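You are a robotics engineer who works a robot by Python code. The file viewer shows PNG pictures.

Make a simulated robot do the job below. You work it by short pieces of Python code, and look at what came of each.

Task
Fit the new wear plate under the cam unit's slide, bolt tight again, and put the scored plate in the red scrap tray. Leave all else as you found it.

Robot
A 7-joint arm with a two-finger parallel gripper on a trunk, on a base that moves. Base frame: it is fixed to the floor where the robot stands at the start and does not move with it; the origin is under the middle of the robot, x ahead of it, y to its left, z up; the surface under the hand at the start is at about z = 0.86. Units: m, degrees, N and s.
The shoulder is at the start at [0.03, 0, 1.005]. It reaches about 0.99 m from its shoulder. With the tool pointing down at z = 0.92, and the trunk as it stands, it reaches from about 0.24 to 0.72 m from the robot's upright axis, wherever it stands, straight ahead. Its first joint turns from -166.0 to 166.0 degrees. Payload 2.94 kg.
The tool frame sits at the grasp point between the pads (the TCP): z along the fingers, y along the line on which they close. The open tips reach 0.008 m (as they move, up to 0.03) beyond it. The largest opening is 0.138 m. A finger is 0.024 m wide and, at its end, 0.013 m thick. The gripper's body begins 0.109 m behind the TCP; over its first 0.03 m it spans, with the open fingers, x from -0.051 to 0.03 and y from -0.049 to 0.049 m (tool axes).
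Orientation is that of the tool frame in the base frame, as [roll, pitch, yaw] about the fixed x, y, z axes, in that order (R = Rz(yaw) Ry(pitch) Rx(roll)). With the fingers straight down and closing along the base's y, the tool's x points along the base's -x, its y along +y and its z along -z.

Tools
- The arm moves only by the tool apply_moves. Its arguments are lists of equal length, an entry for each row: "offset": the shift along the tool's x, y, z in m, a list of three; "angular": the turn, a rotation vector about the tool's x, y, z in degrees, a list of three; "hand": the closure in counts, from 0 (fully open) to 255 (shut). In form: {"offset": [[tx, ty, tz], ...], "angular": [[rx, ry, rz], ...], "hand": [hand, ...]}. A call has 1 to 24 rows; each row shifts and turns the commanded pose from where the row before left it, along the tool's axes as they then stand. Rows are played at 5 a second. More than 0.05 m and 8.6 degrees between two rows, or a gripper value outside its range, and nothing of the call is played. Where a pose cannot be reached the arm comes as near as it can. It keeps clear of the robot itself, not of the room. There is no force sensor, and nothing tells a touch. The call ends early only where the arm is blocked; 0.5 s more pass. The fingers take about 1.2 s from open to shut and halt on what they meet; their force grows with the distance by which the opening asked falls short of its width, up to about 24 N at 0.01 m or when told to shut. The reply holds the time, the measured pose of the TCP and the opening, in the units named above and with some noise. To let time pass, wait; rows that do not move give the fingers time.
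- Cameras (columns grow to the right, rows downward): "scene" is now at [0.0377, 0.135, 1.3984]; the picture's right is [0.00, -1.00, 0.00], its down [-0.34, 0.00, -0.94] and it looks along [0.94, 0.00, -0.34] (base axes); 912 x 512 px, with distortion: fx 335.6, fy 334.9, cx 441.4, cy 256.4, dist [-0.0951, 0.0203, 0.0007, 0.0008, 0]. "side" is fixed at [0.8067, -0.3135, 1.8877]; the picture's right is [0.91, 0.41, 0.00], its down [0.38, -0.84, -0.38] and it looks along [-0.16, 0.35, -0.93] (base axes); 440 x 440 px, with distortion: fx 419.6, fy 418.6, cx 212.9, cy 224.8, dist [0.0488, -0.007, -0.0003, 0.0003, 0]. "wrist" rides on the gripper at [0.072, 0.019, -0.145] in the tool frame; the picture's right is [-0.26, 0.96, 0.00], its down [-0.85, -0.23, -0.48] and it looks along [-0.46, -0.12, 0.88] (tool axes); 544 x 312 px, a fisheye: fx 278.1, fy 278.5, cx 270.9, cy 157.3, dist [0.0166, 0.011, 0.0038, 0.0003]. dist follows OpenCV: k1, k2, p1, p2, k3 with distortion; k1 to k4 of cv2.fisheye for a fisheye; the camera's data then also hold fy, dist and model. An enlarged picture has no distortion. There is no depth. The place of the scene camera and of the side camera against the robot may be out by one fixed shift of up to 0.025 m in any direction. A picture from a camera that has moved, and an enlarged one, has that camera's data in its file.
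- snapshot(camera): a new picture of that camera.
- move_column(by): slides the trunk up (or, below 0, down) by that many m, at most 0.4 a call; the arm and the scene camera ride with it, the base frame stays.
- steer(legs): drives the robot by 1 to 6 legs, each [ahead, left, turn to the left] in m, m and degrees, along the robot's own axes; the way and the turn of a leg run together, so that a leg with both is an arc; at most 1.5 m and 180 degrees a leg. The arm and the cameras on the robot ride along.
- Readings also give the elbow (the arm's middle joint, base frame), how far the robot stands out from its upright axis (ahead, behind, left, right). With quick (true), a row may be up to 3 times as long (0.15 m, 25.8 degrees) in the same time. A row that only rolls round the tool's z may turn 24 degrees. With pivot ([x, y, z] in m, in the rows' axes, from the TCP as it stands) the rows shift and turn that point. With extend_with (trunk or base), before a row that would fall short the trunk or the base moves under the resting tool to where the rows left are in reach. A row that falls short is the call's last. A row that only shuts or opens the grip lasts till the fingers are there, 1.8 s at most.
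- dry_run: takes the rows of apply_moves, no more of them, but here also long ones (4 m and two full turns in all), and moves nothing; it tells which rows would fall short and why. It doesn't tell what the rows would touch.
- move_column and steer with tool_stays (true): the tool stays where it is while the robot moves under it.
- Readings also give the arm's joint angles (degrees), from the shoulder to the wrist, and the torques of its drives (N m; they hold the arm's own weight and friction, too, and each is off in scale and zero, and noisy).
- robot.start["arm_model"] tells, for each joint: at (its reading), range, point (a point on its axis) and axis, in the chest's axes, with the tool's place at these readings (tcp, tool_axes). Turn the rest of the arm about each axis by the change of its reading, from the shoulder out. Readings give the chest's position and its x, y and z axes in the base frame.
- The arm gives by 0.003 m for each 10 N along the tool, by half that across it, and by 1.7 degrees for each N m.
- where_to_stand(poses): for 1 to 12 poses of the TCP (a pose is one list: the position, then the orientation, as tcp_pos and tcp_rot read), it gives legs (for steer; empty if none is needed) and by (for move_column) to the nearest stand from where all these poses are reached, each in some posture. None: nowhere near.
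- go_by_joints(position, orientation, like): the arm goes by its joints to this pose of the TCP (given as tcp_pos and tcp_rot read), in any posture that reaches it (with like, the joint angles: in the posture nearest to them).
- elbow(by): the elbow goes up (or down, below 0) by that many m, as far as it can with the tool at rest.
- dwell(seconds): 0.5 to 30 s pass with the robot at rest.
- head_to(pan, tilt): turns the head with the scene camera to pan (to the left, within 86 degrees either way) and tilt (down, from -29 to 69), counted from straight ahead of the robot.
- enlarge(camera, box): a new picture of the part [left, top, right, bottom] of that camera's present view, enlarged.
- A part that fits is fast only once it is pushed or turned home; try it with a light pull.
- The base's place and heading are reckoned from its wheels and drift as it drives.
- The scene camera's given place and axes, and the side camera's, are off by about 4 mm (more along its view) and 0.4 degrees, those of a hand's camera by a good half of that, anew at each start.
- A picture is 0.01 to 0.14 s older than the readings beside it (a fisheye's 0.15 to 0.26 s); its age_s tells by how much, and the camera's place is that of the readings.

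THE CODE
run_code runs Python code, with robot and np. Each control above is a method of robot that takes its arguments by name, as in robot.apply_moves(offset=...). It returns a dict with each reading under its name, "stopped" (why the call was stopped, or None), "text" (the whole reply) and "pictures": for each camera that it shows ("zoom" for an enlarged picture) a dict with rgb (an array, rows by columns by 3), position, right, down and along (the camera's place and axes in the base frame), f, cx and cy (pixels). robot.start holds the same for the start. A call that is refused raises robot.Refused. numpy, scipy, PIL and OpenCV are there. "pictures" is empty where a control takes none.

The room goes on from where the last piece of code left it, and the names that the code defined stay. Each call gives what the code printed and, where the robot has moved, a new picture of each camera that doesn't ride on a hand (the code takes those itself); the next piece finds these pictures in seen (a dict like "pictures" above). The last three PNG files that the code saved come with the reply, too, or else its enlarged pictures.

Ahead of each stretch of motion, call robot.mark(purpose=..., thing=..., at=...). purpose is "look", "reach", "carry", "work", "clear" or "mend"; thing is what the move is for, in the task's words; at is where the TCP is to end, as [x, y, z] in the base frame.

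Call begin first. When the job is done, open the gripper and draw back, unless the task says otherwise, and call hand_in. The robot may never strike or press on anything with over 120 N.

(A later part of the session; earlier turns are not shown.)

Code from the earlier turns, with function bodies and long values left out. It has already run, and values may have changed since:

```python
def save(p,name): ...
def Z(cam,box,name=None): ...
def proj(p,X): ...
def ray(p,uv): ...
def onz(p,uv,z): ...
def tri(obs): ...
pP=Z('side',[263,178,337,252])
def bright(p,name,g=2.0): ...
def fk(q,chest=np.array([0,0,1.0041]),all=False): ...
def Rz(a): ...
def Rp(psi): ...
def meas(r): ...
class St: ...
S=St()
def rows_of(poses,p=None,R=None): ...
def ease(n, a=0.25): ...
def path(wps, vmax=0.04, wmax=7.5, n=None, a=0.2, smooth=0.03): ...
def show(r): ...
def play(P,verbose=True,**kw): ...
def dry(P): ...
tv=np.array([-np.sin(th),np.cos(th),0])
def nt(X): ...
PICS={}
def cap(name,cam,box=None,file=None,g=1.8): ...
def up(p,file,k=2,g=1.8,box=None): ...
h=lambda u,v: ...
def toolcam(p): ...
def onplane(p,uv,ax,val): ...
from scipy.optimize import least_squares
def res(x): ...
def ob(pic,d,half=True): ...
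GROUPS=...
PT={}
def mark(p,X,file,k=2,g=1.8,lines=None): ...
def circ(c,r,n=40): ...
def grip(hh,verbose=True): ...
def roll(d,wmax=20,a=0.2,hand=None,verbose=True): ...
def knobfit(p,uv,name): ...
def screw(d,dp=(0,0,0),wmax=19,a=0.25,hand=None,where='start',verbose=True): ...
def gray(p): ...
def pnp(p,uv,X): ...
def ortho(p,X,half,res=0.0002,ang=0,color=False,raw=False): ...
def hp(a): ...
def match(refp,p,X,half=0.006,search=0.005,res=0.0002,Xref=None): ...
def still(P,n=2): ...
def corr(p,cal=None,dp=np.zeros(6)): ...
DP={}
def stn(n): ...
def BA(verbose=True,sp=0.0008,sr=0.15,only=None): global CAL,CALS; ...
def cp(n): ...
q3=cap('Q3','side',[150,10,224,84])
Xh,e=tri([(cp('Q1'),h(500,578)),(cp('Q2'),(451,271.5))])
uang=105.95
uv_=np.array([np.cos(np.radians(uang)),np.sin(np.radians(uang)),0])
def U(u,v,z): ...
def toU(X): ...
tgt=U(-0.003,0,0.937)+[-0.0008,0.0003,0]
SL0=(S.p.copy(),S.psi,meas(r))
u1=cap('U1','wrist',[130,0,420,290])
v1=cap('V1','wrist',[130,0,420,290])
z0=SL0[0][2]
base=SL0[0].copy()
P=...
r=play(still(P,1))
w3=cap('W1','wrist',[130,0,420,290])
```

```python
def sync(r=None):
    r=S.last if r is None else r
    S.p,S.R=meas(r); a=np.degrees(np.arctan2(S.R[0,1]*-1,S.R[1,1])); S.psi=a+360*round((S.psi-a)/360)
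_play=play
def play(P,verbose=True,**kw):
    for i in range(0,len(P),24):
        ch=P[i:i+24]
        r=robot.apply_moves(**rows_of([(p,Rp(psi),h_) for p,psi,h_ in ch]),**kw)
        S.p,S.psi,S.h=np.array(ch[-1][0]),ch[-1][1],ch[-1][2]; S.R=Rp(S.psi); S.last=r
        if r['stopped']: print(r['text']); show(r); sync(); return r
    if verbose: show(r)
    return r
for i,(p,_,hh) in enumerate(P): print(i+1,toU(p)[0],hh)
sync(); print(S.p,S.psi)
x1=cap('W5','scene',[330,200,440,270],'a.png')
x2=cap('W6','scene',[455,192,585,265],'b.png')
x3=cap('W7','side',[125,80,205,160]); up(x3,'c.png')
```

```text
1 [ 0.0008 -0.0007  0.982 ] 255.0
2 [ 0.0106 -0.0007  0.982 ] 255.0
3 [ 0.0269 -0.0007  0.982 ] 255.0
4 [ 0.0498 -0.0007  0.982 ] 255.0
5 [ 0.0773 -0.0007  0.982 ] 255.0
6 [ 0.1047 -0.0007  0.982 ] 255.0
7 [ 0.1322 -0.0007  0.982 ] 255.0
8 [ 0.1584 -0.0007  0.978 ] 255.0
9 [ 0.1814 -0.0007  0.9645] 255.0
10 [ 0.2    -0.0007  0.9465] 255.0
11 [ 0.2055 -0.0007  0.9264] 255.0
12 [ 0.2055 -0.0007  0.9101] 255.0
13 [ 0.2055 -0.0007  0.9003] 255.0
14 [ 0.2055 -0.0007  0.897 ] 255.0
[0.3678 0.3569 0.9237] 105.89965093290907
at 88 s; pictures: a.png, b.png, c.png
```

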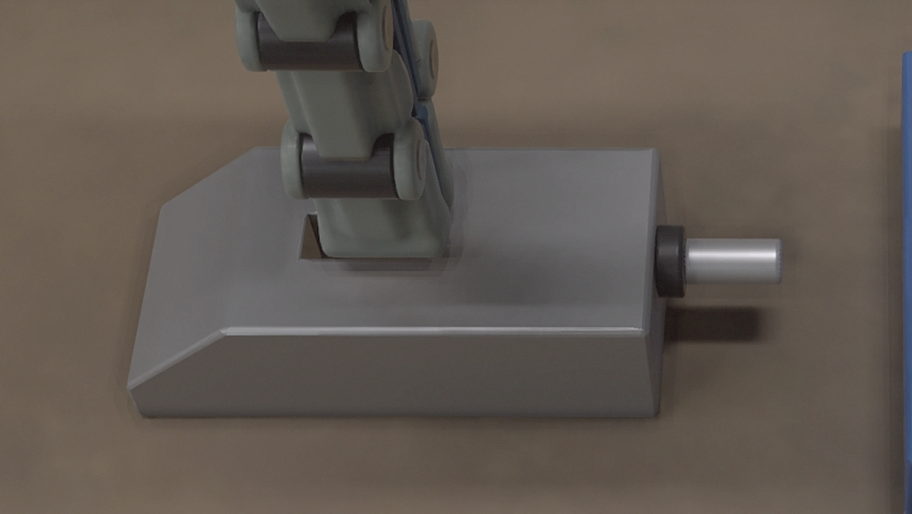

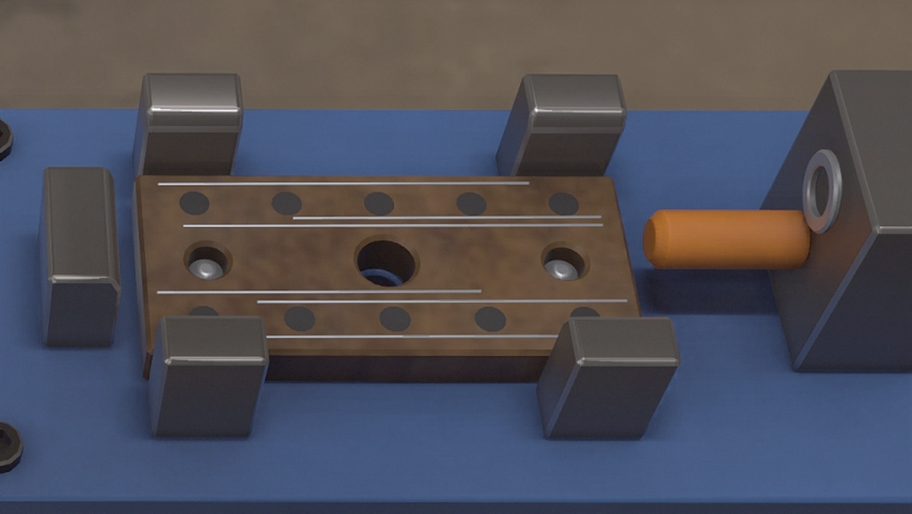

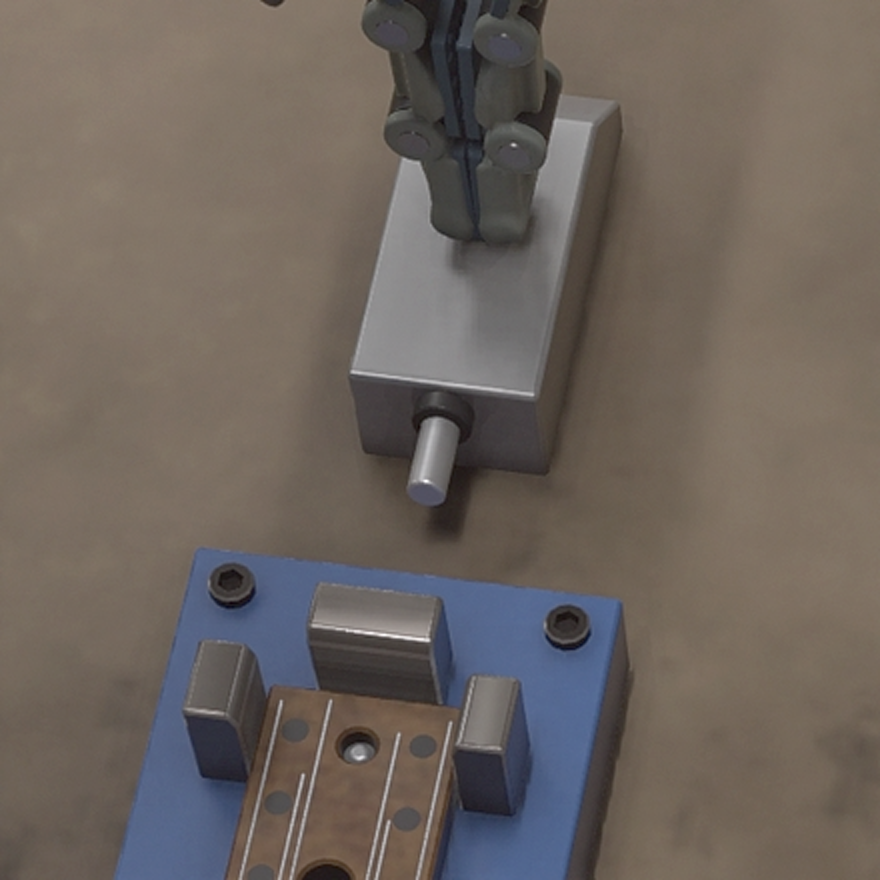

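```python
for n,x,y in [('nr',(588,207),(643,329)),('fr',(351,279),(654,149)),('nl',(672,604),(226,330))]:
    X,e=tri([(cp('W1'),h(*x)),(cp('W5'),y)]); print(n,X,toU(X),e[0])
for z in (0.862,0.864,0.866): print(z,toU(onz(cp('W5'),[(658,417),(142,417)],z)))
print('tip on top',toU(onz(cp('W5'),[(325,257),(440,257)],0.898)))
for z in (0.900,0.902,0.904): print(z,'\n',toU(onz(cp('W6'),[(137,177),(612,177),(400,354),(209,259),(387,261),(565,261)],z)))
print('bottom edge',toU(onz(cp('W6'),[(400,381)],0.8904)))
print('guide feet',toU(onz(cp('W6'),[(154,436),(248,436),(546,437),(642,437),(49,346),(113,346)],0.8904)))
```

```text
nr [0.3566 0.2957 0.9002] [[ 0.1537 -0.0275  0.9002]] 0.0003205663449733057
fr [0.4003 0.3081 0.9021] [[0.1536 0.0179 0.9021]] 2.698766164680616e-05
nl [0.3333 0.3787 0.8986] [[ 0.24   -0.0272  0.8986]] 0.0006028281297410175
0.862 [[ 0.1536 -0.0254  0.862 ]
 [ 0.2672 -0.0254  0.862 ]]
0.864 [[ 0.1534 -0.0266  0.864 ]
 [ 0.2665 -0.0267  0.864 ]]
0.866 [[ 0.1532 -0.0278  0.866 ]
 [ 0.2658 -0.0279  0.866 ]]
tip on top [[ 0.2223 -0.0078  0.898 ]
 [ 0.198  -0.0078  0.898 ]]
0.9 
 [[ 0.0538  0.0268  0.9   ]
 [-0.0561  0.027   0.9   ]
 [-0.0013 -0.0225  0.9   ]
 [ 0.0388  0.0033  0.9   ]
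 [-0.0013  0.0028  0.9   ]
 [-0.0415  0.0029  0.9   ]]
0.902 
 [[ 0.054   0.0252  0.902 ]
 [-0.0553  0.0254  0.902 ]
 [-0.0007 -0.0238  0.902 ]
 [ 0.0392  0.0019  0.902 ]
 [-0.0007  0.0014  0.902 ]
 [-0.0407  0.0014  0.902 ]]
0.904 
 [[ 0.0543  0.0236  0.904 ]
 [-0.0545  0.0238  0.904 ]
 [-0.0002 -0.0252  0.904 ]
 [ 0.0395  0.0004  0.904 ]
 [-0.0002 -0.0001  0.904 ]
 [-0.04   -0.0001  0.904 ]]
bottom edge [[-0.003  -0.0232  0.8904]]
guide feet [[ 0.0528 -0.0377  0.8904]
 [ 0.0321 -0.0377  0.8904]
 [-0.0334 -0.0379  0.8904]
 [-0.0545 -0.0379  0.8904]
 [ 0.075  -0.0139  0.8904]
 [ 0.0606 -0.0138  0.8904]]
at 88 s; pictures: none, as the robot has not moved
```

```python
def tipz(pn,uv,y):
    p=toolcam(corr(PICS[pn])); 
    a=onplane(p,[h(*uv)],0,0.0118)[0]; b=onplane(p,[h(*uv)],1,y)[0]; print(pn,y,a,b)
tipz('W1',(510,465),0); tipz('G1',(438,504),-0.0213); tipz('G1',(636,453),0.0213); tipz('C1',(342,580),-0.0285); tipz('C1',(679,499),0.0285)
tipz('T1',(327,548),-0.0373); tipz('T1',(703,451),0.0373); tipz('B1',(313,590),-0.0335); tipz('B1',(712,488),0.0335)
# near tip's outer edge in the scene picture while it held the slide
for z in (0.907,0.909,0.911): print(z,toU(onz(cp('U3'),[(400,442),(475,442)],z)))
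print(toU(SL0[2][0]))
```

```text
W1 0 [0.0118 0.0003 0.026 ] [0.0109 0.     0.0288]
G1 -0.0213 [ 0.0118 -0.0198  0.0254] [ 0.0096 -0.0213  0.0321]
G1 0.0213 [0.0118 0.0217 0.0251] [0.0181 0.0213 0.0062]
C1 -0.0285 [ 0.0118 -0.0307  0.0266] [ 0.0144 -0.0285  0.0189]
C1 0.0285 [0.0118 0.0311 0.0231] [ 0.0233  0.0285 -0.0108]
T1 -0.0373 [ 0.0118 -0.0369  0.0246] [ 0.0113 -0.0373  0.026 ]
T1 0.0373 [0.0118 0.0385 0.024 ] [0.0153 0.0373 0.0136]
B1 -0.0335 [ 0.0118 -0.0372  0.0313] [ 0.0157 -0.0335  0.0197]
B1 0.0335 [0.0118 0.0379 0.0301] [ 0.0252  0.0335 -0.0096]
0.907 [[ 0.0071 -0.034   0.907 ]
 [-0.0178 -0.034   0.907 ]]
0.909 [[ 0.0076 -0.0353  0.909 ]
 [-0.0172 -0.0353  0.909 ]]
0.911 [[ 0.0081 -0.0367  0.911 ]
 [-0.0165 -0.0366  0.911 ]]
[[-0.0031 -0.0012  0.936 ]]
at 88 s; pictures: none, as the robot has not moved
```

```python
robot.mark(purpose="reach",thing="scored plate",at=U(0,0,0.9185).tolist())
P=still(path([(S.p+[0,0,0.03],uang,235),(U(0.15,0,0.98),uang,170),(U(0.02,0,0.98),uang,125),(U(0.0,0,0.962),uang,125)],vmax=0.035,a=0.25,smooth=0.015))
r=play(P); print(r['elbow'])
y1=cap('X1','wrist',[140,0,410,270]); up(y1,'a.png')
y3=cap('X3','scene',[330,200,440,270],'c.png')
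```

```text
t 90.9 tcp [0.4243 0.1554 0.9575] err mm [-1.1 -0.1 -4.5] rot err [-0.12  0.07 -0.05] w 0.0696 stopped None
   q [89.0, 38.4, 118.2, 129.5, -34.6, 74.2, -44.1] tau [-0.63, -5.07, 4.57, -7.41, 0.1, 0.11, 0.1] chest [0.126, 0.0457, 1.0076]
[0.2467, -0.1384, 1.2992]
at 91 s; pictures: scene, side, a.png, c.png
```

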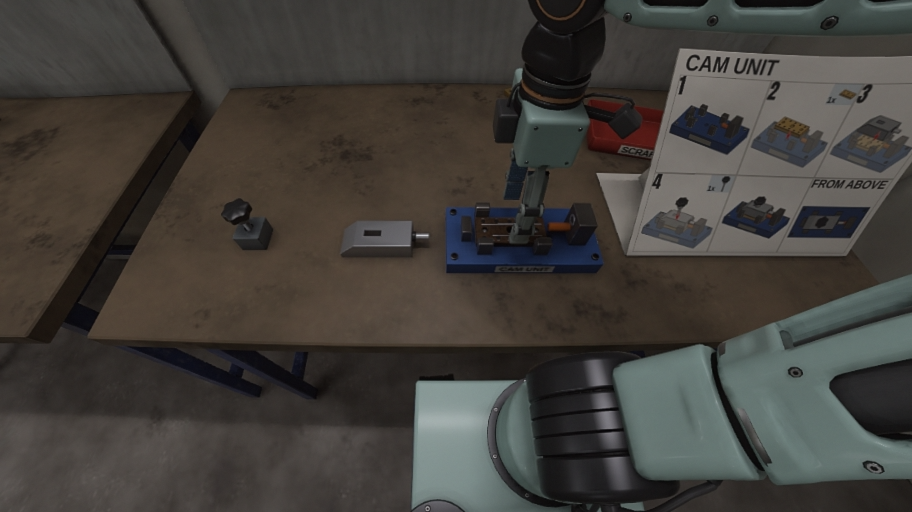

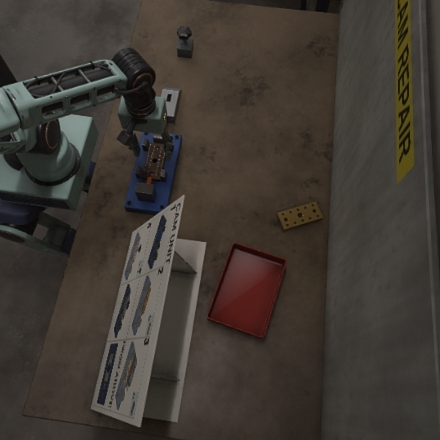

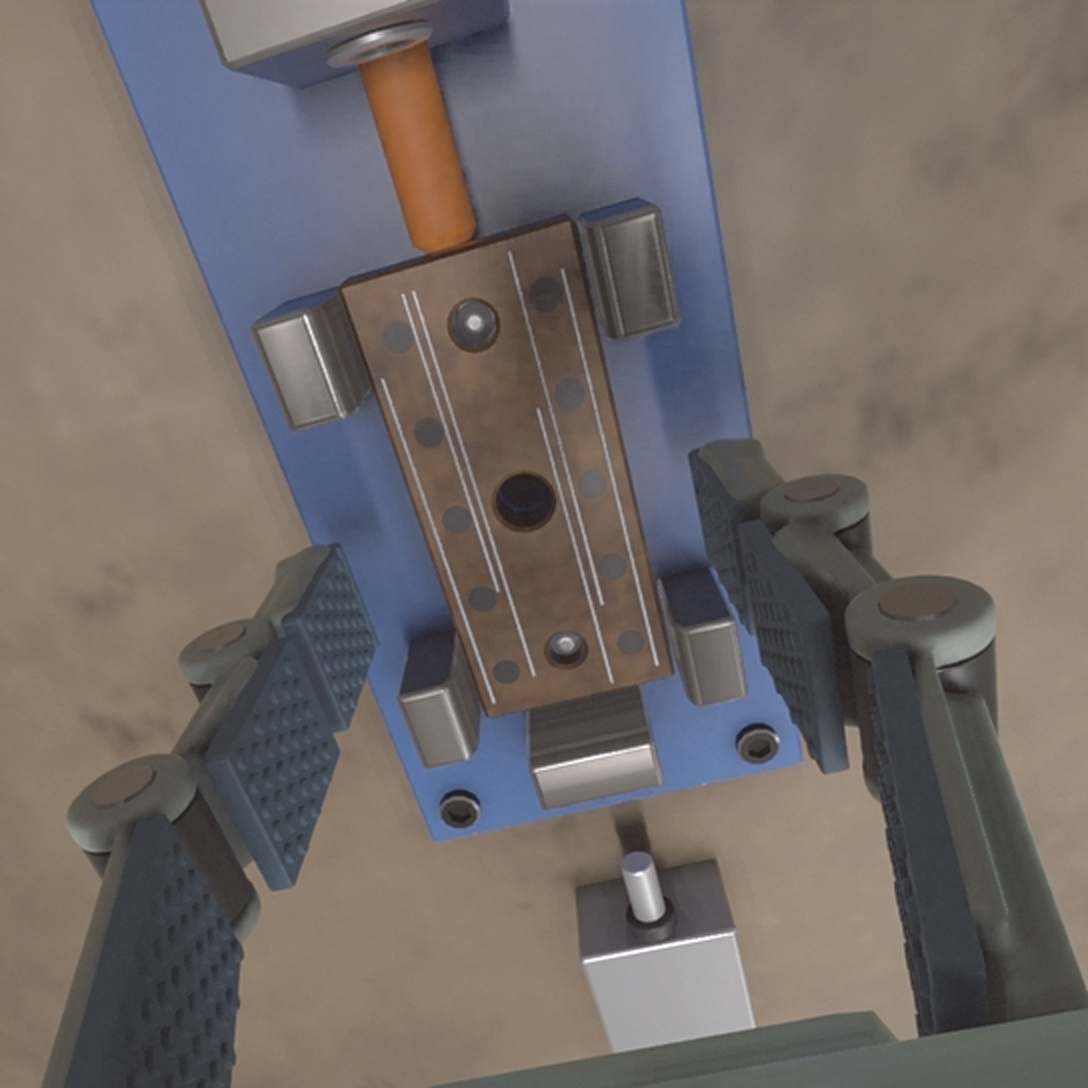

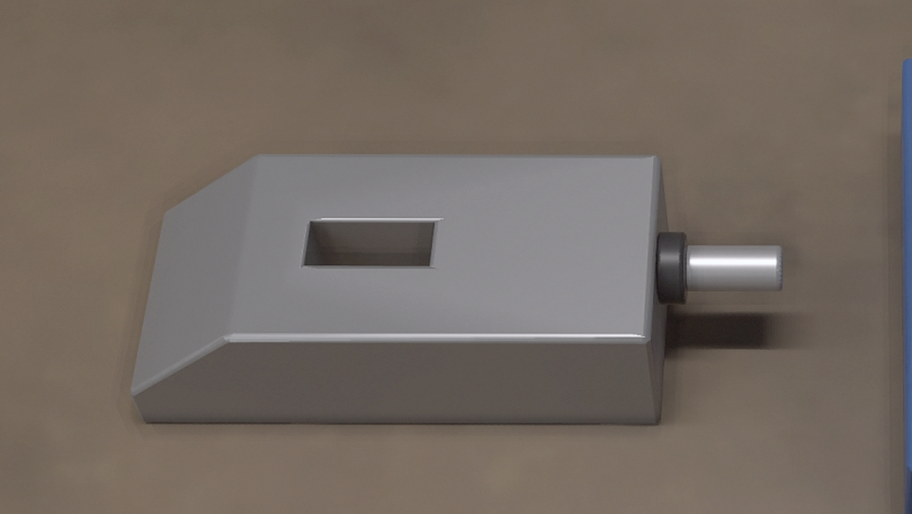

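```python
ob('X1',{'fl':(460,809),'nl':(758,744),'base_fl':(433,842),'base_nl':(803,762),'block_fl':(226,66),'hc':(525,500),'hr':(474,325),'hl':(566,647),'pl_fr':(342,289),'pl_nr':(571,219),'pl_nl':(672,677),'pl_fl':(487,716)})
ob('W6',{'hc':(387,261),'hl':(209,259),'hr':(565,261),'pl_fl':(137,177),'pl_fr':(612,177),'block_fl':(832,72),'block_nl':(877,231)},half=False)
ob('W3',{'nl':(452,341),'fl':(449,221),'nr':(839,342),'base_nl':(430,363),'base_fl':(429,211),'base_nr':(862,363)},half=False)
ob('U1',{'fl':(465,806),'nl':(758,744),'base_fl':(440,836),'block_fl':(221,82),'slide_nr':(590,257),'slide_fr':(313,335),'slot_f':(529,672),'slot_n':(588,660)})
GROUPS.append(['hc','hl','hr','pl_fr','pl_nr','pl_nl','pl_fl'])
o=BA(only=[])
for n in ['knob','hc','hl','hr','pl_fr','pl_nr','pl_nl','pl_fl','base_nl','base_fl','base_nr','slide_nr']: print(f'{n:10s}',toU(PT[n])[0])
print('real tcp',toU(y1['tp']+DP['X'][:3]))
```

```text
cal mm [-2.5888 -1.2882 -0.4413] +- [0.5391 0.4773 1.6912] deg [-0.2777 -0.0446 -0.0259] scene [  6.1936   0.8653 -10.7391] [-0.4291  0.2294  0.0235] ztip 0.0251 rms 0.6806849593338853
   A [-0.   0.3  0.7] [-0.13 -0.08  0.09]
   B [-0.5  0.1  1.1] [-0.03  0.2   0.1 ]
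   C [-1.1  0.1  0.1] [ 0.08 -0.05 -0.07]
   D [ 0.2 -0.3  0.9] [ 0.13  0.02 -0.16]
   E [-0.  -0.2  0.1] [-0.26  0.1  -1.35]
   G [-0.4  0.7 -0.4] [ 0.18 -0.04  0.03]
   M [-0.8 -0.6 -0.3] [0.05 0.03 0.1 ]
   P [-0.3  0.3 -0.5] [0.04 0.06 0.02]
   As [-0.2  0.1  0.1] [-0.01  0.01 -0.  ]
   Ps [0.  0.  0.1] [-0.02  0.01 -0.02]
   T [ 0.8 -0.9 -0.6] [ 0.06 -0.02 -0.05]
   X [ 0.3  0.3 -0.3] [ 0.04 -0.12 -0.13]
   Ws [ 0.2 -0.1 -0.3] [-0.03  0.01  0.02]
   U [0.5 0.1 0.3] [ 0.02  0.13 -0.  ]
knob       [-0.0001 -0.0004  0.9632]
hc         [-0.0005 -0.0005  0.9028]
hl         [ 0.0391 -0.0003  0.9028]
hr         [-0.0402 -0.0003  0.9028]
pl_fr      [-0.0541  0.0237  0.9028]
pl_nr      [-0.0543 -0.0247  0.9027]
pl_nl      [ 0.0545 -0.0241  0.9027]
pl_fl      [0.0536 0.0241 0.9027]
base_nl    [ 0.0993 -0.0548  0.8898]
base_fl    [0.0993 0.0545 0.8899]
base_nr    [-0.1403 -0.0548  0.89  ]
slide_nr   [-0.0538 -0.0241  0.9367]
real tcp [[ 0.0004 -0.0007  0.9572]]
at 91 s; pictures: none, as the robot has not moved
```

```python
r=play(path([(S.p+[0.0003,-0.0005,-0.0385],uang,135)],vmax=0.012,a=0.3))
```

```text
t 92.2 tcp [0.4253 0.1535 0.92  ] err mm [-0.4 -1.5 -3.5] rot err [-0.15  0.16 -0.05] w 0.0647 stopped None
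   q [86.3, 37.6, 112.1, 133.5, -37.5, 67.9, -43.1] tau [-0.43, -5.09, 4.24, -6.55, -0.03, -0.02, 0.04] chest [0.126, 0.0457, 1.0076]
at 92 s; pictures: scene, side
```

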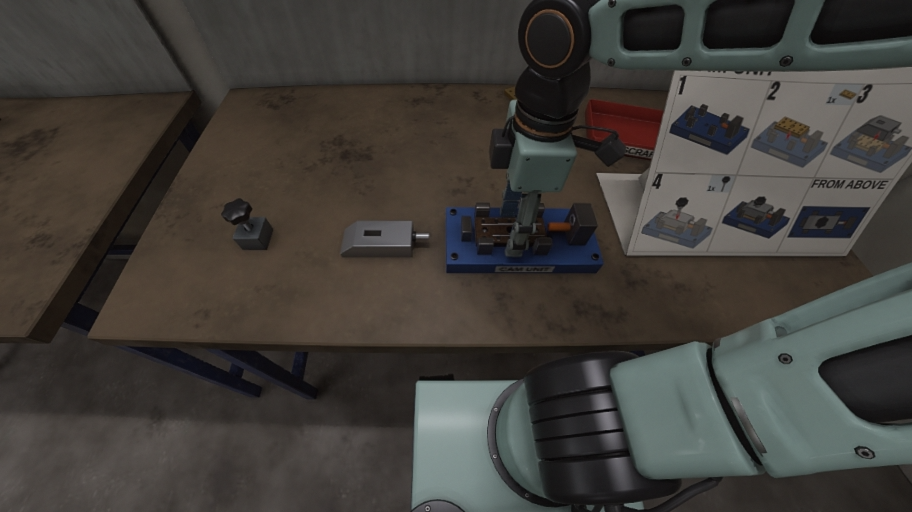

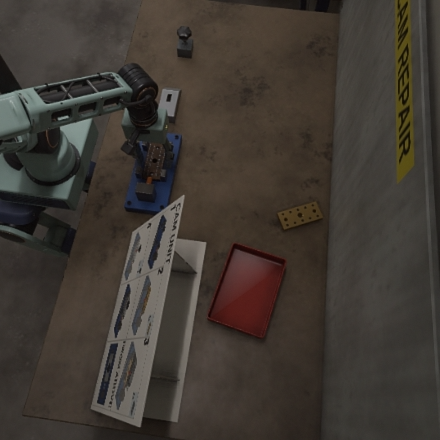

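```python
S.p=S.p+[0,0,-0.004]
r=play([(S.p+[0,0.0006,-0.0015],uang,150),(S.p+[0,0.0006,-0.0015],uang,255)])
PL0=(S.p.copy(),S.psi,meas(r))
z1=cap('Y1','wrist',[130,0,420,290]); up(z1,'a.png')
z3=cap('Y3','scene',[455,170,585,272],'c.png')
assert 0.044<r['width']<0.053
robot.mark(purpose="carry",thing="scored plate, to the red scrap tray",at=[0.775,-0.03,0.895])
r=play(still(path([(S.p+[0,0,0.05],S.psi,255)],vmax=0.012,a=0.35),1))
z4=cap('Z1','wrist',[130,0,420,290]); up(z4,'b.png')
```

```text
t 93.3 tcp [0.4258 0.1536 0.9195] err mm [ 0.1 -2.   1.5] rot err [-0.12  0.07 -0.05] w 0.0501 stopped None
   q [86.3, 37.5, 112.0, 133.5, -37.6, 67.7, -43.0] tau [0.06, -4.63, 4.45, -5.82, -0.02, -0.05, 0.05] chest [0.1259, 0.0457, 1.0076]
t 95.0 tcp [0.425  0.1548 0.9675] err mm [-0.7 -0.8 -0.5] rot err [-0.12  0.07 -0.05] w 0.0501 stopped None
   q [89.1, 38.9, 119.3, 128.4, -34.3, 76.0, -43.9] tau [-0.73, -4.63, 5.14, -8.98, 0.13, 0.14, 0.0] chest [0.1262, 0.0458, 1.0076]
at 95 s; pictures: scene, side, a.png, c.png, b.png
```

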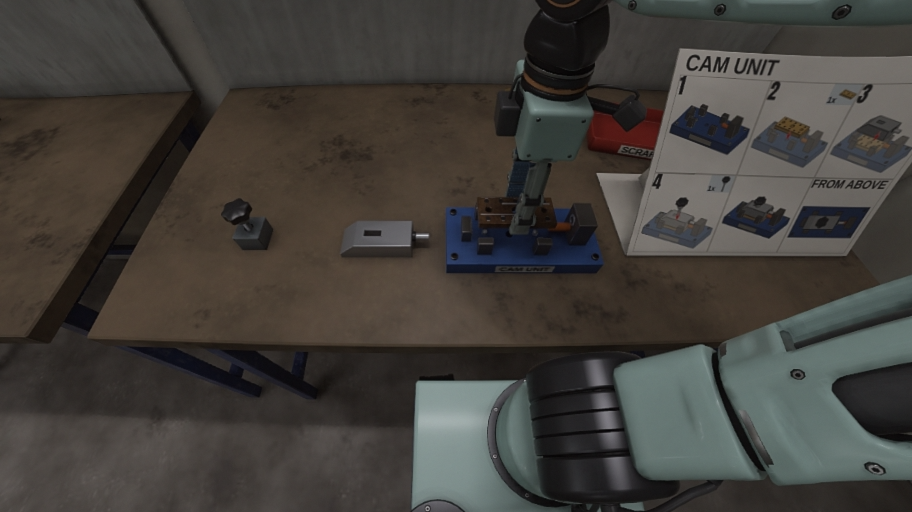

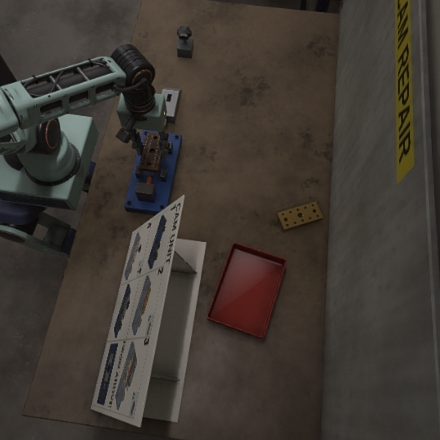

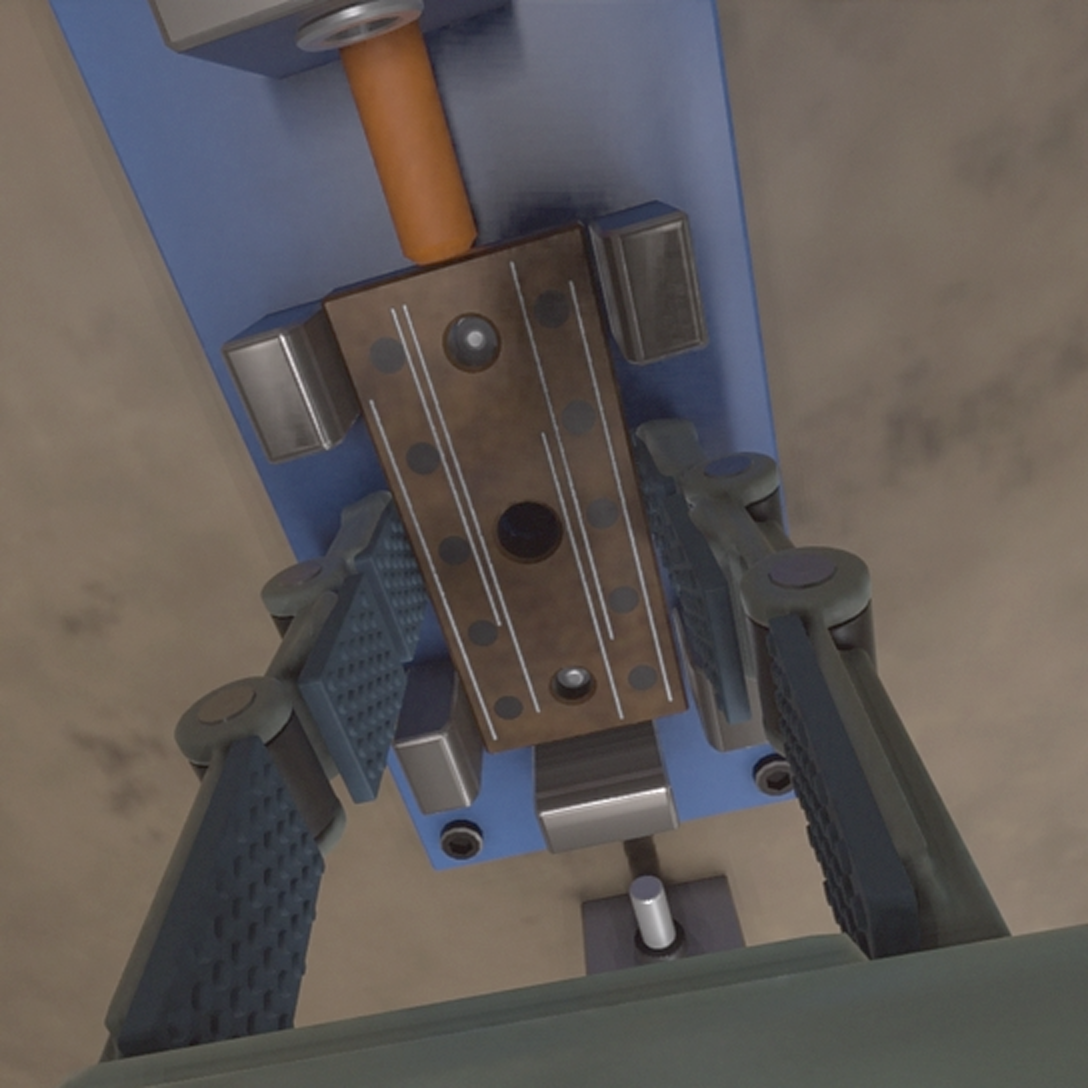

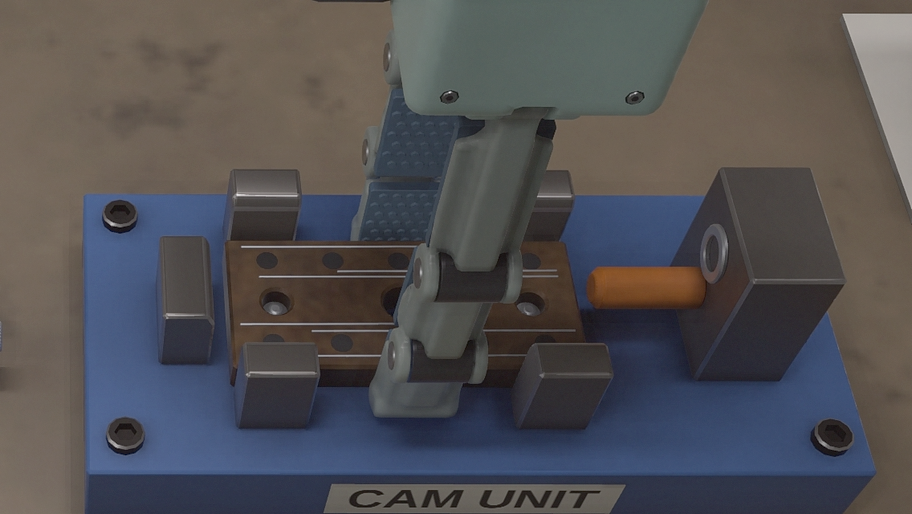

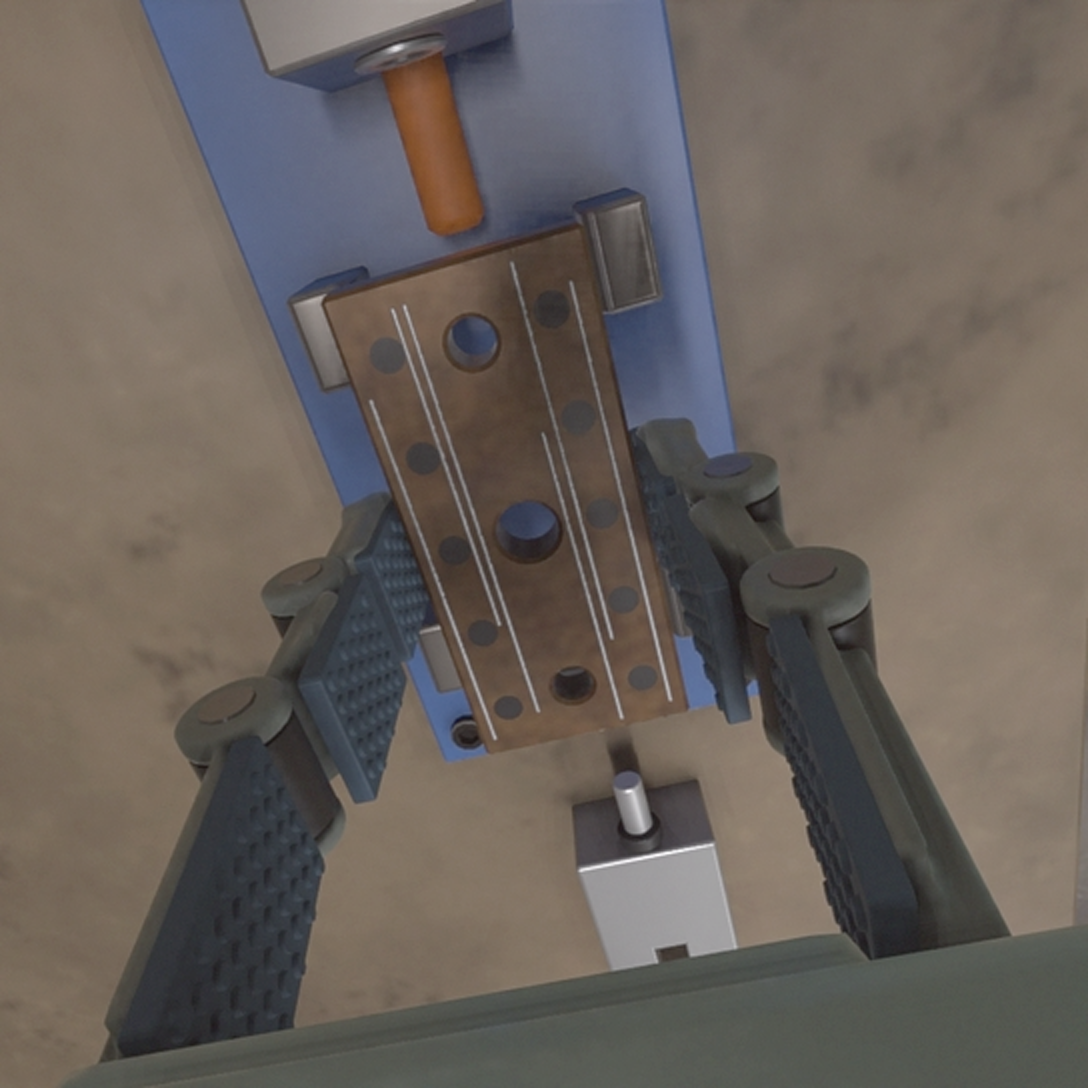

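```python
sA=cap('ZA1','scene',[575,30,735,180],'a.png')
sB=cap('ZB1','side',[160,180,310,345]); up(sB,'b.png')
sU=cap('ZC1','side',[115,125,205,215]); up(sU,'c.png')
```

```text
at 95 s; pictures: a.png, b.png, c.png
```

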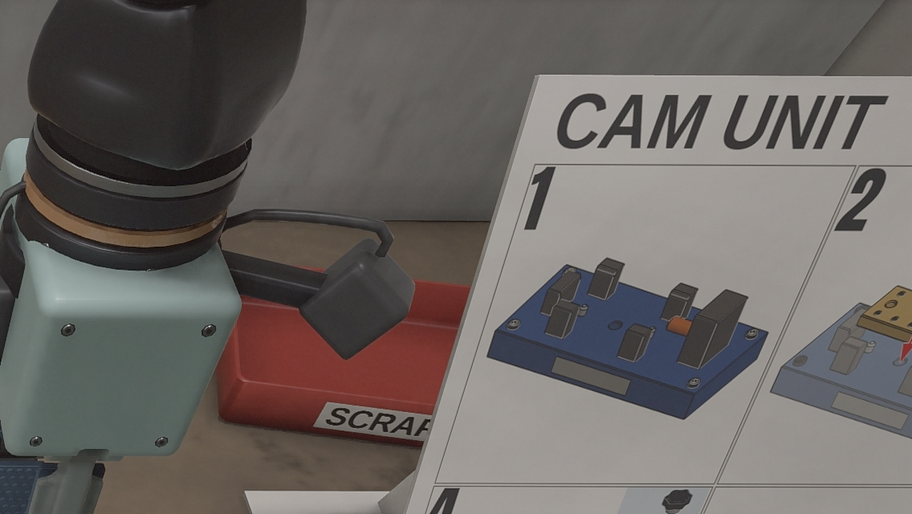

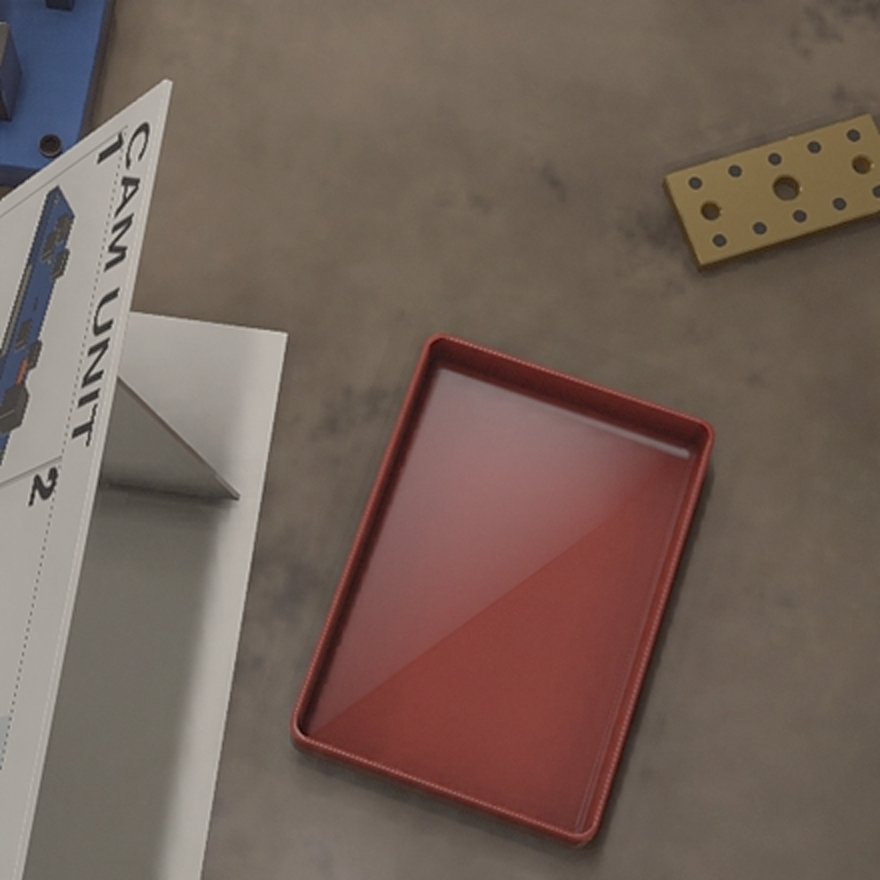

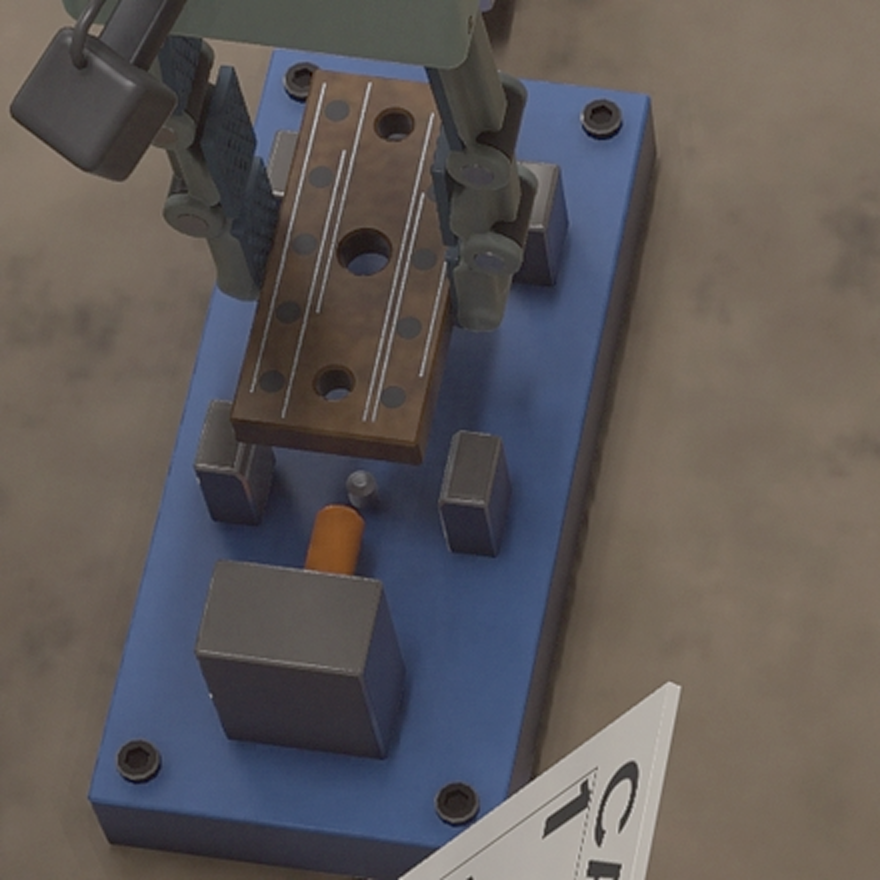

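```python
sobs=[(sU,h(601,117),PT['fl']),(sU,h(138,760),PT['nr']),(sU,h(457,802),PT['fr']),(sU,h(651,95),PT['base_fl']),(sU,h(273,50),PT['base_nl']),(sU,h(89,798),PT['base_nr']),(q3,h(414,396),Xh)]
def sidec(p,x): return corr({**p,'cam':'side'},x)
def f(x): return np.r_[np.concatenate([(proj(sidec(p,x),X)[0]-uv) for p,uv,X in sobs])/1.0,x[:3]/0.01,x[3:]/np.radians(0.4)]
o=least_squares(f,np.zeros(6),x_scale=0.001); CSIDE=o.x; print(CSIDE[:3]*1000,np.degrees(CSIDE[3:]),np.round(o.fun[:14],1))
sd_=lambda p: sidec(p,CSIDE)
SIGN,e=tri([(cp('ZA1'),(535,74)),(sd_(sB),h(169,81))]); print('sign top left',SIGN,nt(SIGN),e)
fs_=PICS['FS']
print('tray far-left rim',tri([(corr(fs_),(637,146)),(sd_(sB),h(712,423))]),'near-left rim',tri([(corr(fs_),(644,284)),(sd_(sB),h(432,337))]))
TR=onz(sd_(sB),[h(430,333),h(718,421),h(590,845),h(288,738)],0.895); print(TR,nt(TR))
print('plate',onz(sd_(pP),[(220,218),(130,247),(309,193)],0.876))
```

```text
[ 1.0582 -1.1663 -6.4676] [-0.0793 -0.0739 -0.1163] [ 0.1  0.2  0.  -0.5 -0.  -0.3 -0.5  0.4  1.  -0.4 -0.3  0.8 -0.2 -0.1]
sign top left [0.6024 0.0021 1.1255] [[ 0.5785 -0.1681  1.1255]] [0.0005148800211642316, 0.000514880021164188]
tray far-left rim (array([0.8426, 0.0399, 0.8962]), [0.002694692812441446, 0.0026946928124414716]) near-left rim (array([0.7092, 0.0287, 0.8936]), [0.0004441392844420857, 0.000444139284442065])
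[[ 0.7079  0.0301  0.895 ]
 [ 0.8458  0.0451  0.895 ]
 [ 0.8624 -0.1559  0.895 ]
 [ 0.7255 -0.1678  0.895 ]] [[ 0.6876 -0.171   0.895 ]
 [ 0.8241 -0.1956  0.895 ]
 [ 0.7833 -0.393   0.895 ]
 [ 0.6486 -0.3658  0.895 ]]
plate [[0.8347 0.1789 0.876 ]
 [0.8035 0.1496 0.876 ]
 [0.8664 0.2064 0.876 ]]
at 95 s; pictures: none, as the robot has not moved
```

```python
def armpts(r):
    C=np.array(r['chest axes']).T; c=np.array(r['chest position'])
    X,R,P=fk(r['joint angles'],np.zeros(3),all=True)
    return [c+C@p for p in P],c+C@X
Pn,Xn=armpts(S.last); print(np.array(Pn),Xn,S.last['elbow'])
sg_t=-tv; BL=np.array([0.4484,-0.0365,0.863])+[0.003,0,0]
signpts=np.array([SIGN*(1-b)+BL*b+sg_t*a for a in np.linspace(0,0.43,44) for b in np.linspace(0,1,16)])
def segd(A,B,Q=signpts):
    d=B-A; t=np.clip((Q-A)@d/(d@d),0,1); return np.linalg.norm(Q-A-t[:,None]*d,axis=1).min()
def clear(r):
    P,_=armpts(r); return round(segd(P[1],P[3]),3),round(min(segd(P[3],P[4]),segd(P[4],P[5])),3)
print(clear(S.last))
L1=np.linalg.norm(Pn[3]-Pn[1]); L2=np.linalg.norm(Pn[5]-Pn[3]); print(L1,L2)
def swivel(r):
    P,_=armpts(r); d=P[5]-P[1]; d/=np.linalg.norm(d); up_=np.array([0,0,1.])-d*d[2]; up_/=np.linalg.norm(up_); rt=np.cross(d,up_); e=P[3]-P[1]
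    return np.degrees(np.arctan2(e@rt,e@up_))
print('swivel',swivel(S.last))
for dz in (0,0.1,0.2):
    Sh=Pn[1]+[0,0,dz]; W=np.array([0.775,-0.028,1.1675]); d=W-Sh; D=np.linalg.norm(d); d/=D
    a=(L1**2-L2**2+D*D)/(2*D); rr=np.sqrt(L1**2-a*a); up_=np.array([0,0,1.])-d*d[2]; up_/=np.linalg.norm(up_); rt=np.cross(d,up_)
    print(dz,[(s,round(segd(Sh+a*d+rr*(np.cos(np.radians(s))*up_+np.sin(np.radians(s))*rt),W),3)) for s in (-30,0,20,40,60)])
```

```text
[[ 0.155   0.054   0.8676]
 [ 0.1551  0.054   1.0076]
 [ 0.1746 -0.011   1.0917]
 [ 0.2449 -0.1415  1.2982]
 [ 0.3164 -0.0486  1.2985]
 [ 0.4251  0.155   1.2407]
 [ 0.425   0.155   1.1707]] [0.4247 0.155  0.9687] [0.2451, -0.1432, 1.2961]
(np.float64(0.342), np.float64(0.26))
0.36156380534010507 0.35169632352166275
swivel 44.77031686737467
0 [(-30, np.float64(0.073)), (0, np.float64(0.075)), (20, np.float64(0.069)), (40, np.float64(0.057)), (60, np.float64(0.04))]
0.1 [(-30, np.float64(0.103)), (0, np.float64(0.105)), (20, np.float64(0.098)), (40, np.float64(0.085)), (60, np.float64(0.066))]
0.2 [(-30, np.float64(0.125)), (0, np.float64(0.125)), (20, np.float64(0.118)), (40, np.float64(0.105)), (60, np.float64(0.087))]
at 95 s; pictures: none, as the robot has not moved
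```

```python
P=still(path([(U(0.0,0.07,0.972),uang,255),([0.70,0.14,0.965],97,255)],vmax=0.028,a=0.3,smooth=0.04),1)
dry(P)
r=play(P); print(r['elbow'],clear(r),swivel(r))
a1=cap('AA1','wrist',[130,0,420,290]); up(a1,'b.png')
```

```text
16 every row is in reach
t 98.6 tcp [0.7001 0.1395 0.9657] err mm [ 0.1 -0.5  0.7] rot err [ 0.24 -0.27  0.1 ] w 0.0501 stopped None
   q [47.0, 48.3, 73.3, 77.7, -45.8, 85.9, -58.6] tau [-0.59, -17.87, 7.5, -7.76, 0.07, 0.11, 0.02] chest [0.1283, 0.0457, 1.0058]
[0.4082, -0.0623, 1.2354] (np.float64(0.232), np.float64(0.131)) 50.92177321175413
at 99 s; pictures: scene, side, b.png
```

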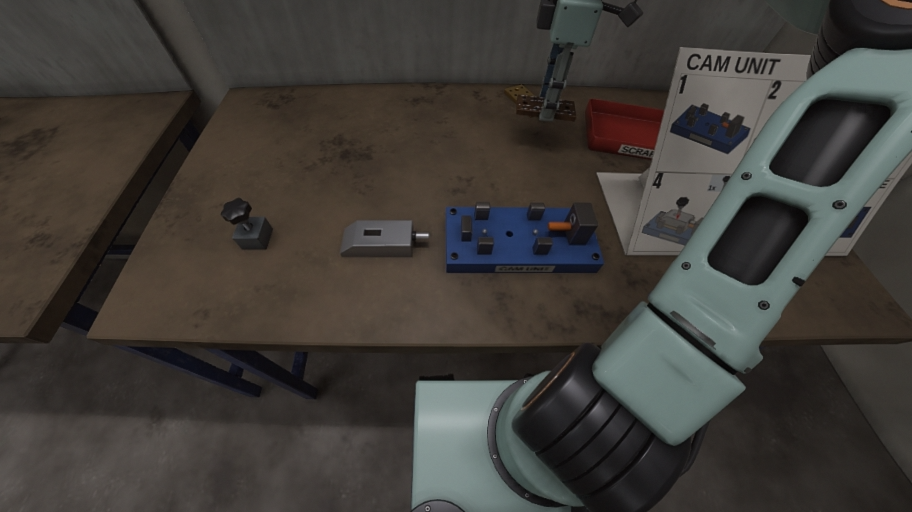

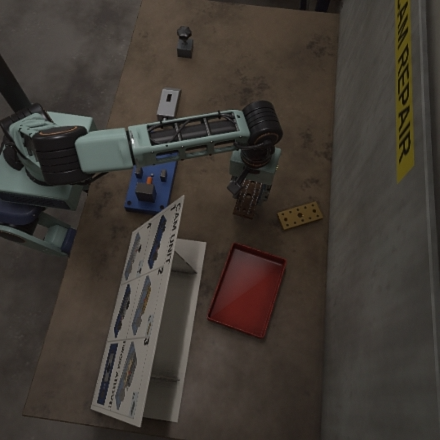

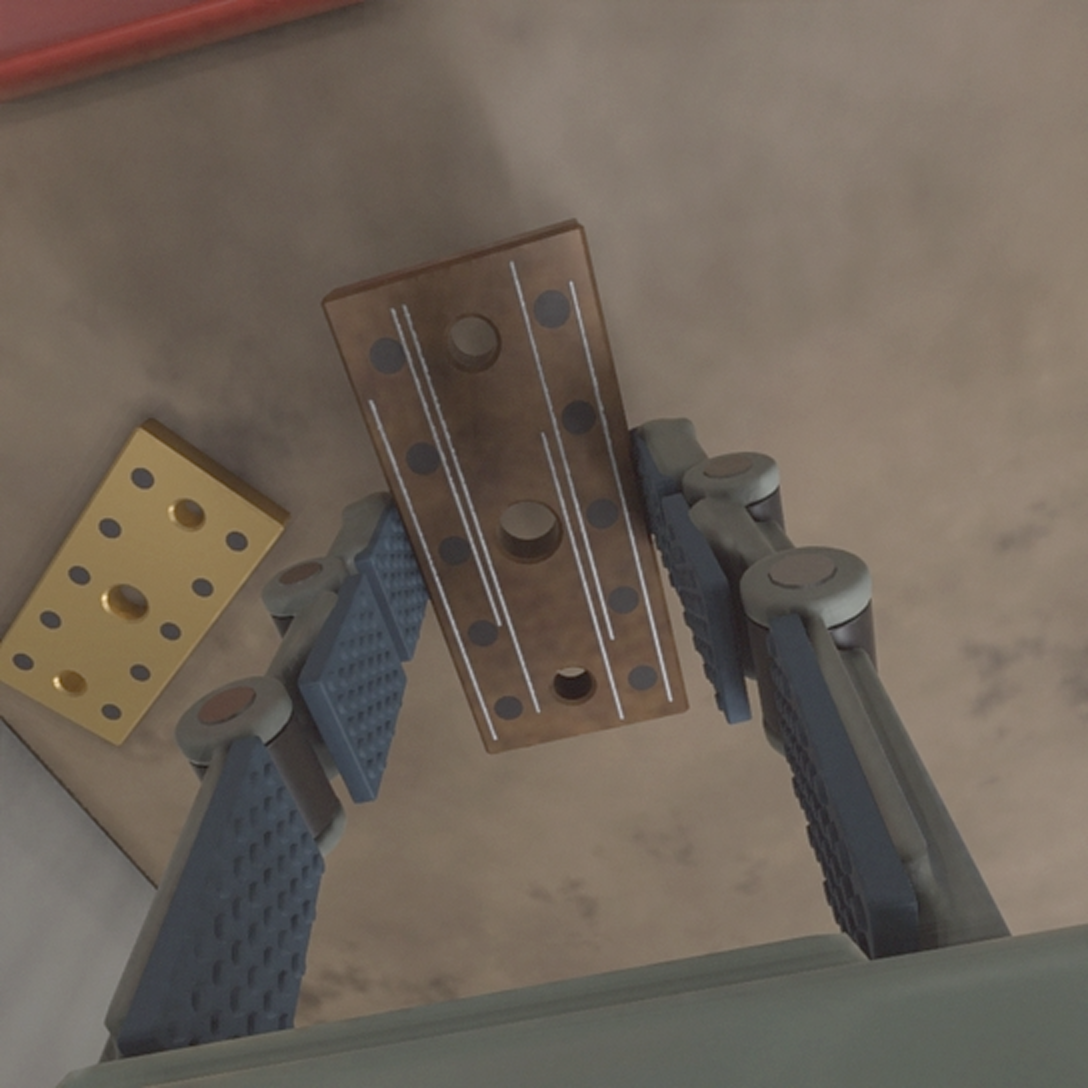

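```python
a2_=cap('AA2','scene',[455,192,585,265],'a.png')
a3_=cap('AA3','wrist',[90,80,230,220])
a4_=cap('AA4','side',[115,125,205,215])
r=robot.move_column(by=0.2,tool_stays=True); S.last=r; show(r); print(r['elbow'],clear(r),swivel(r),r['robot x, y, heading'])
```

```text
t 102.2 tcp [0.699  0.1379 0.9633] err mm [-1.  -2.1 -1.7] rot err [0.1  0.01 0.1 ] w 0.0501 stopped None
   q [45.1, 61.5, 62.2, 89.9, -58.4, 65.8, -50.6] tau [-0.01, -20.54, 9.13, -5.42, 0.13, 0.14, 0.03] chest [0.1278, 0.0456, 1.2049]
[0.4543, -0.0777, 1.365] (np.float64(0.289), np.float64(0.17)) 51.11348363857666 [0.1285, 0.0476, 15.8]
at 102 s; pictures: scene, side, a.png
```

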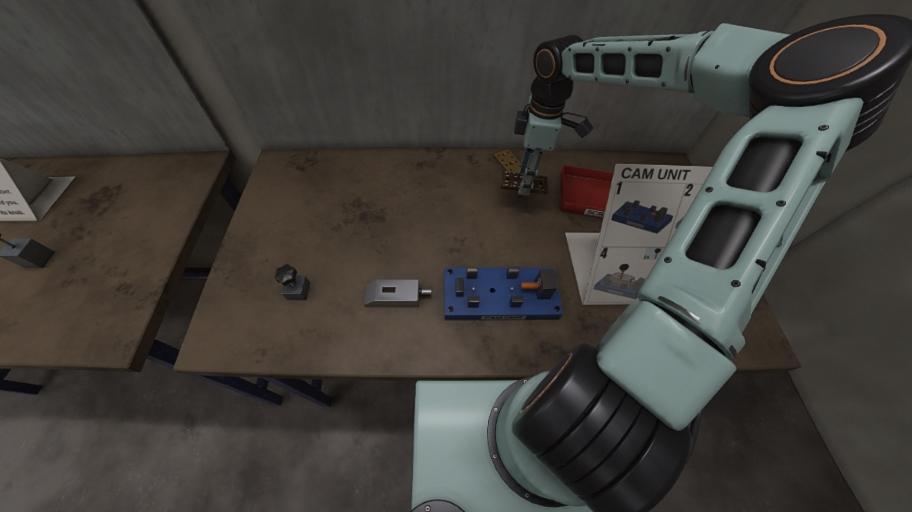

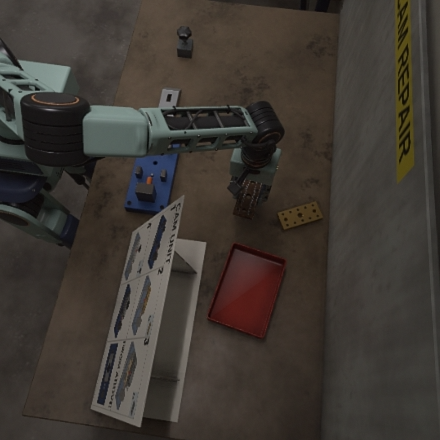

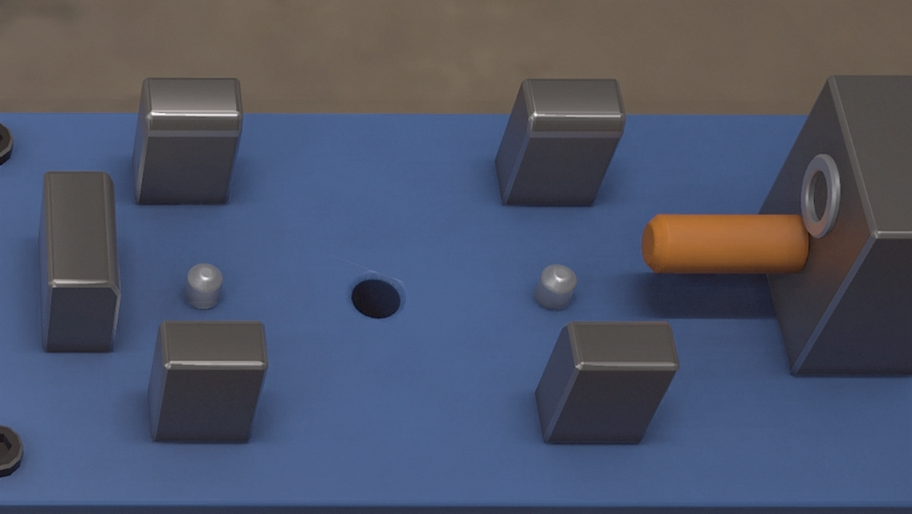

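```python
cap('AB2','scene',[0,140,110,280],'a.png')
P=still(path([([0.765,0.0,0.958],95.3,255),([0.779,-0.040,0.94],95.3,255)],vmax=0.028,a=0.3,smooth=0.03),1)
dry(P)
r=play(P); print(r['elbow'],clear(r),swivel(r))
a1=cap('AC1','wrist',[100,0,450,300]); up(a1,'b.png')
cap('AC2','scene',[520,60,700,230],'c.png')
```

```text
12 every row is in reach
t 104.7 tcp [ 0.7752 -0.0407  0.9395] err mm [-3.8 -0.7 -0.5] rot err [ 0.12 -0.19 -0.  ] w 0.0501 stopped None
   q [52.6, 70.4, 59.0, 67.8, -58.6, 71.1, -75.1] tau [0.0, -24.32, 7.81, -5.61, -0.03, -0.07, 0.09] chest [0.1271, 0.0468, 1.2028]
[0.4473, -0.1279, 1.3081] (np.float64(0.258), np.float64(0.131)) 53.83330196885459
at 105 s; pictures: scene, side, a.png, b.png, c.png
```

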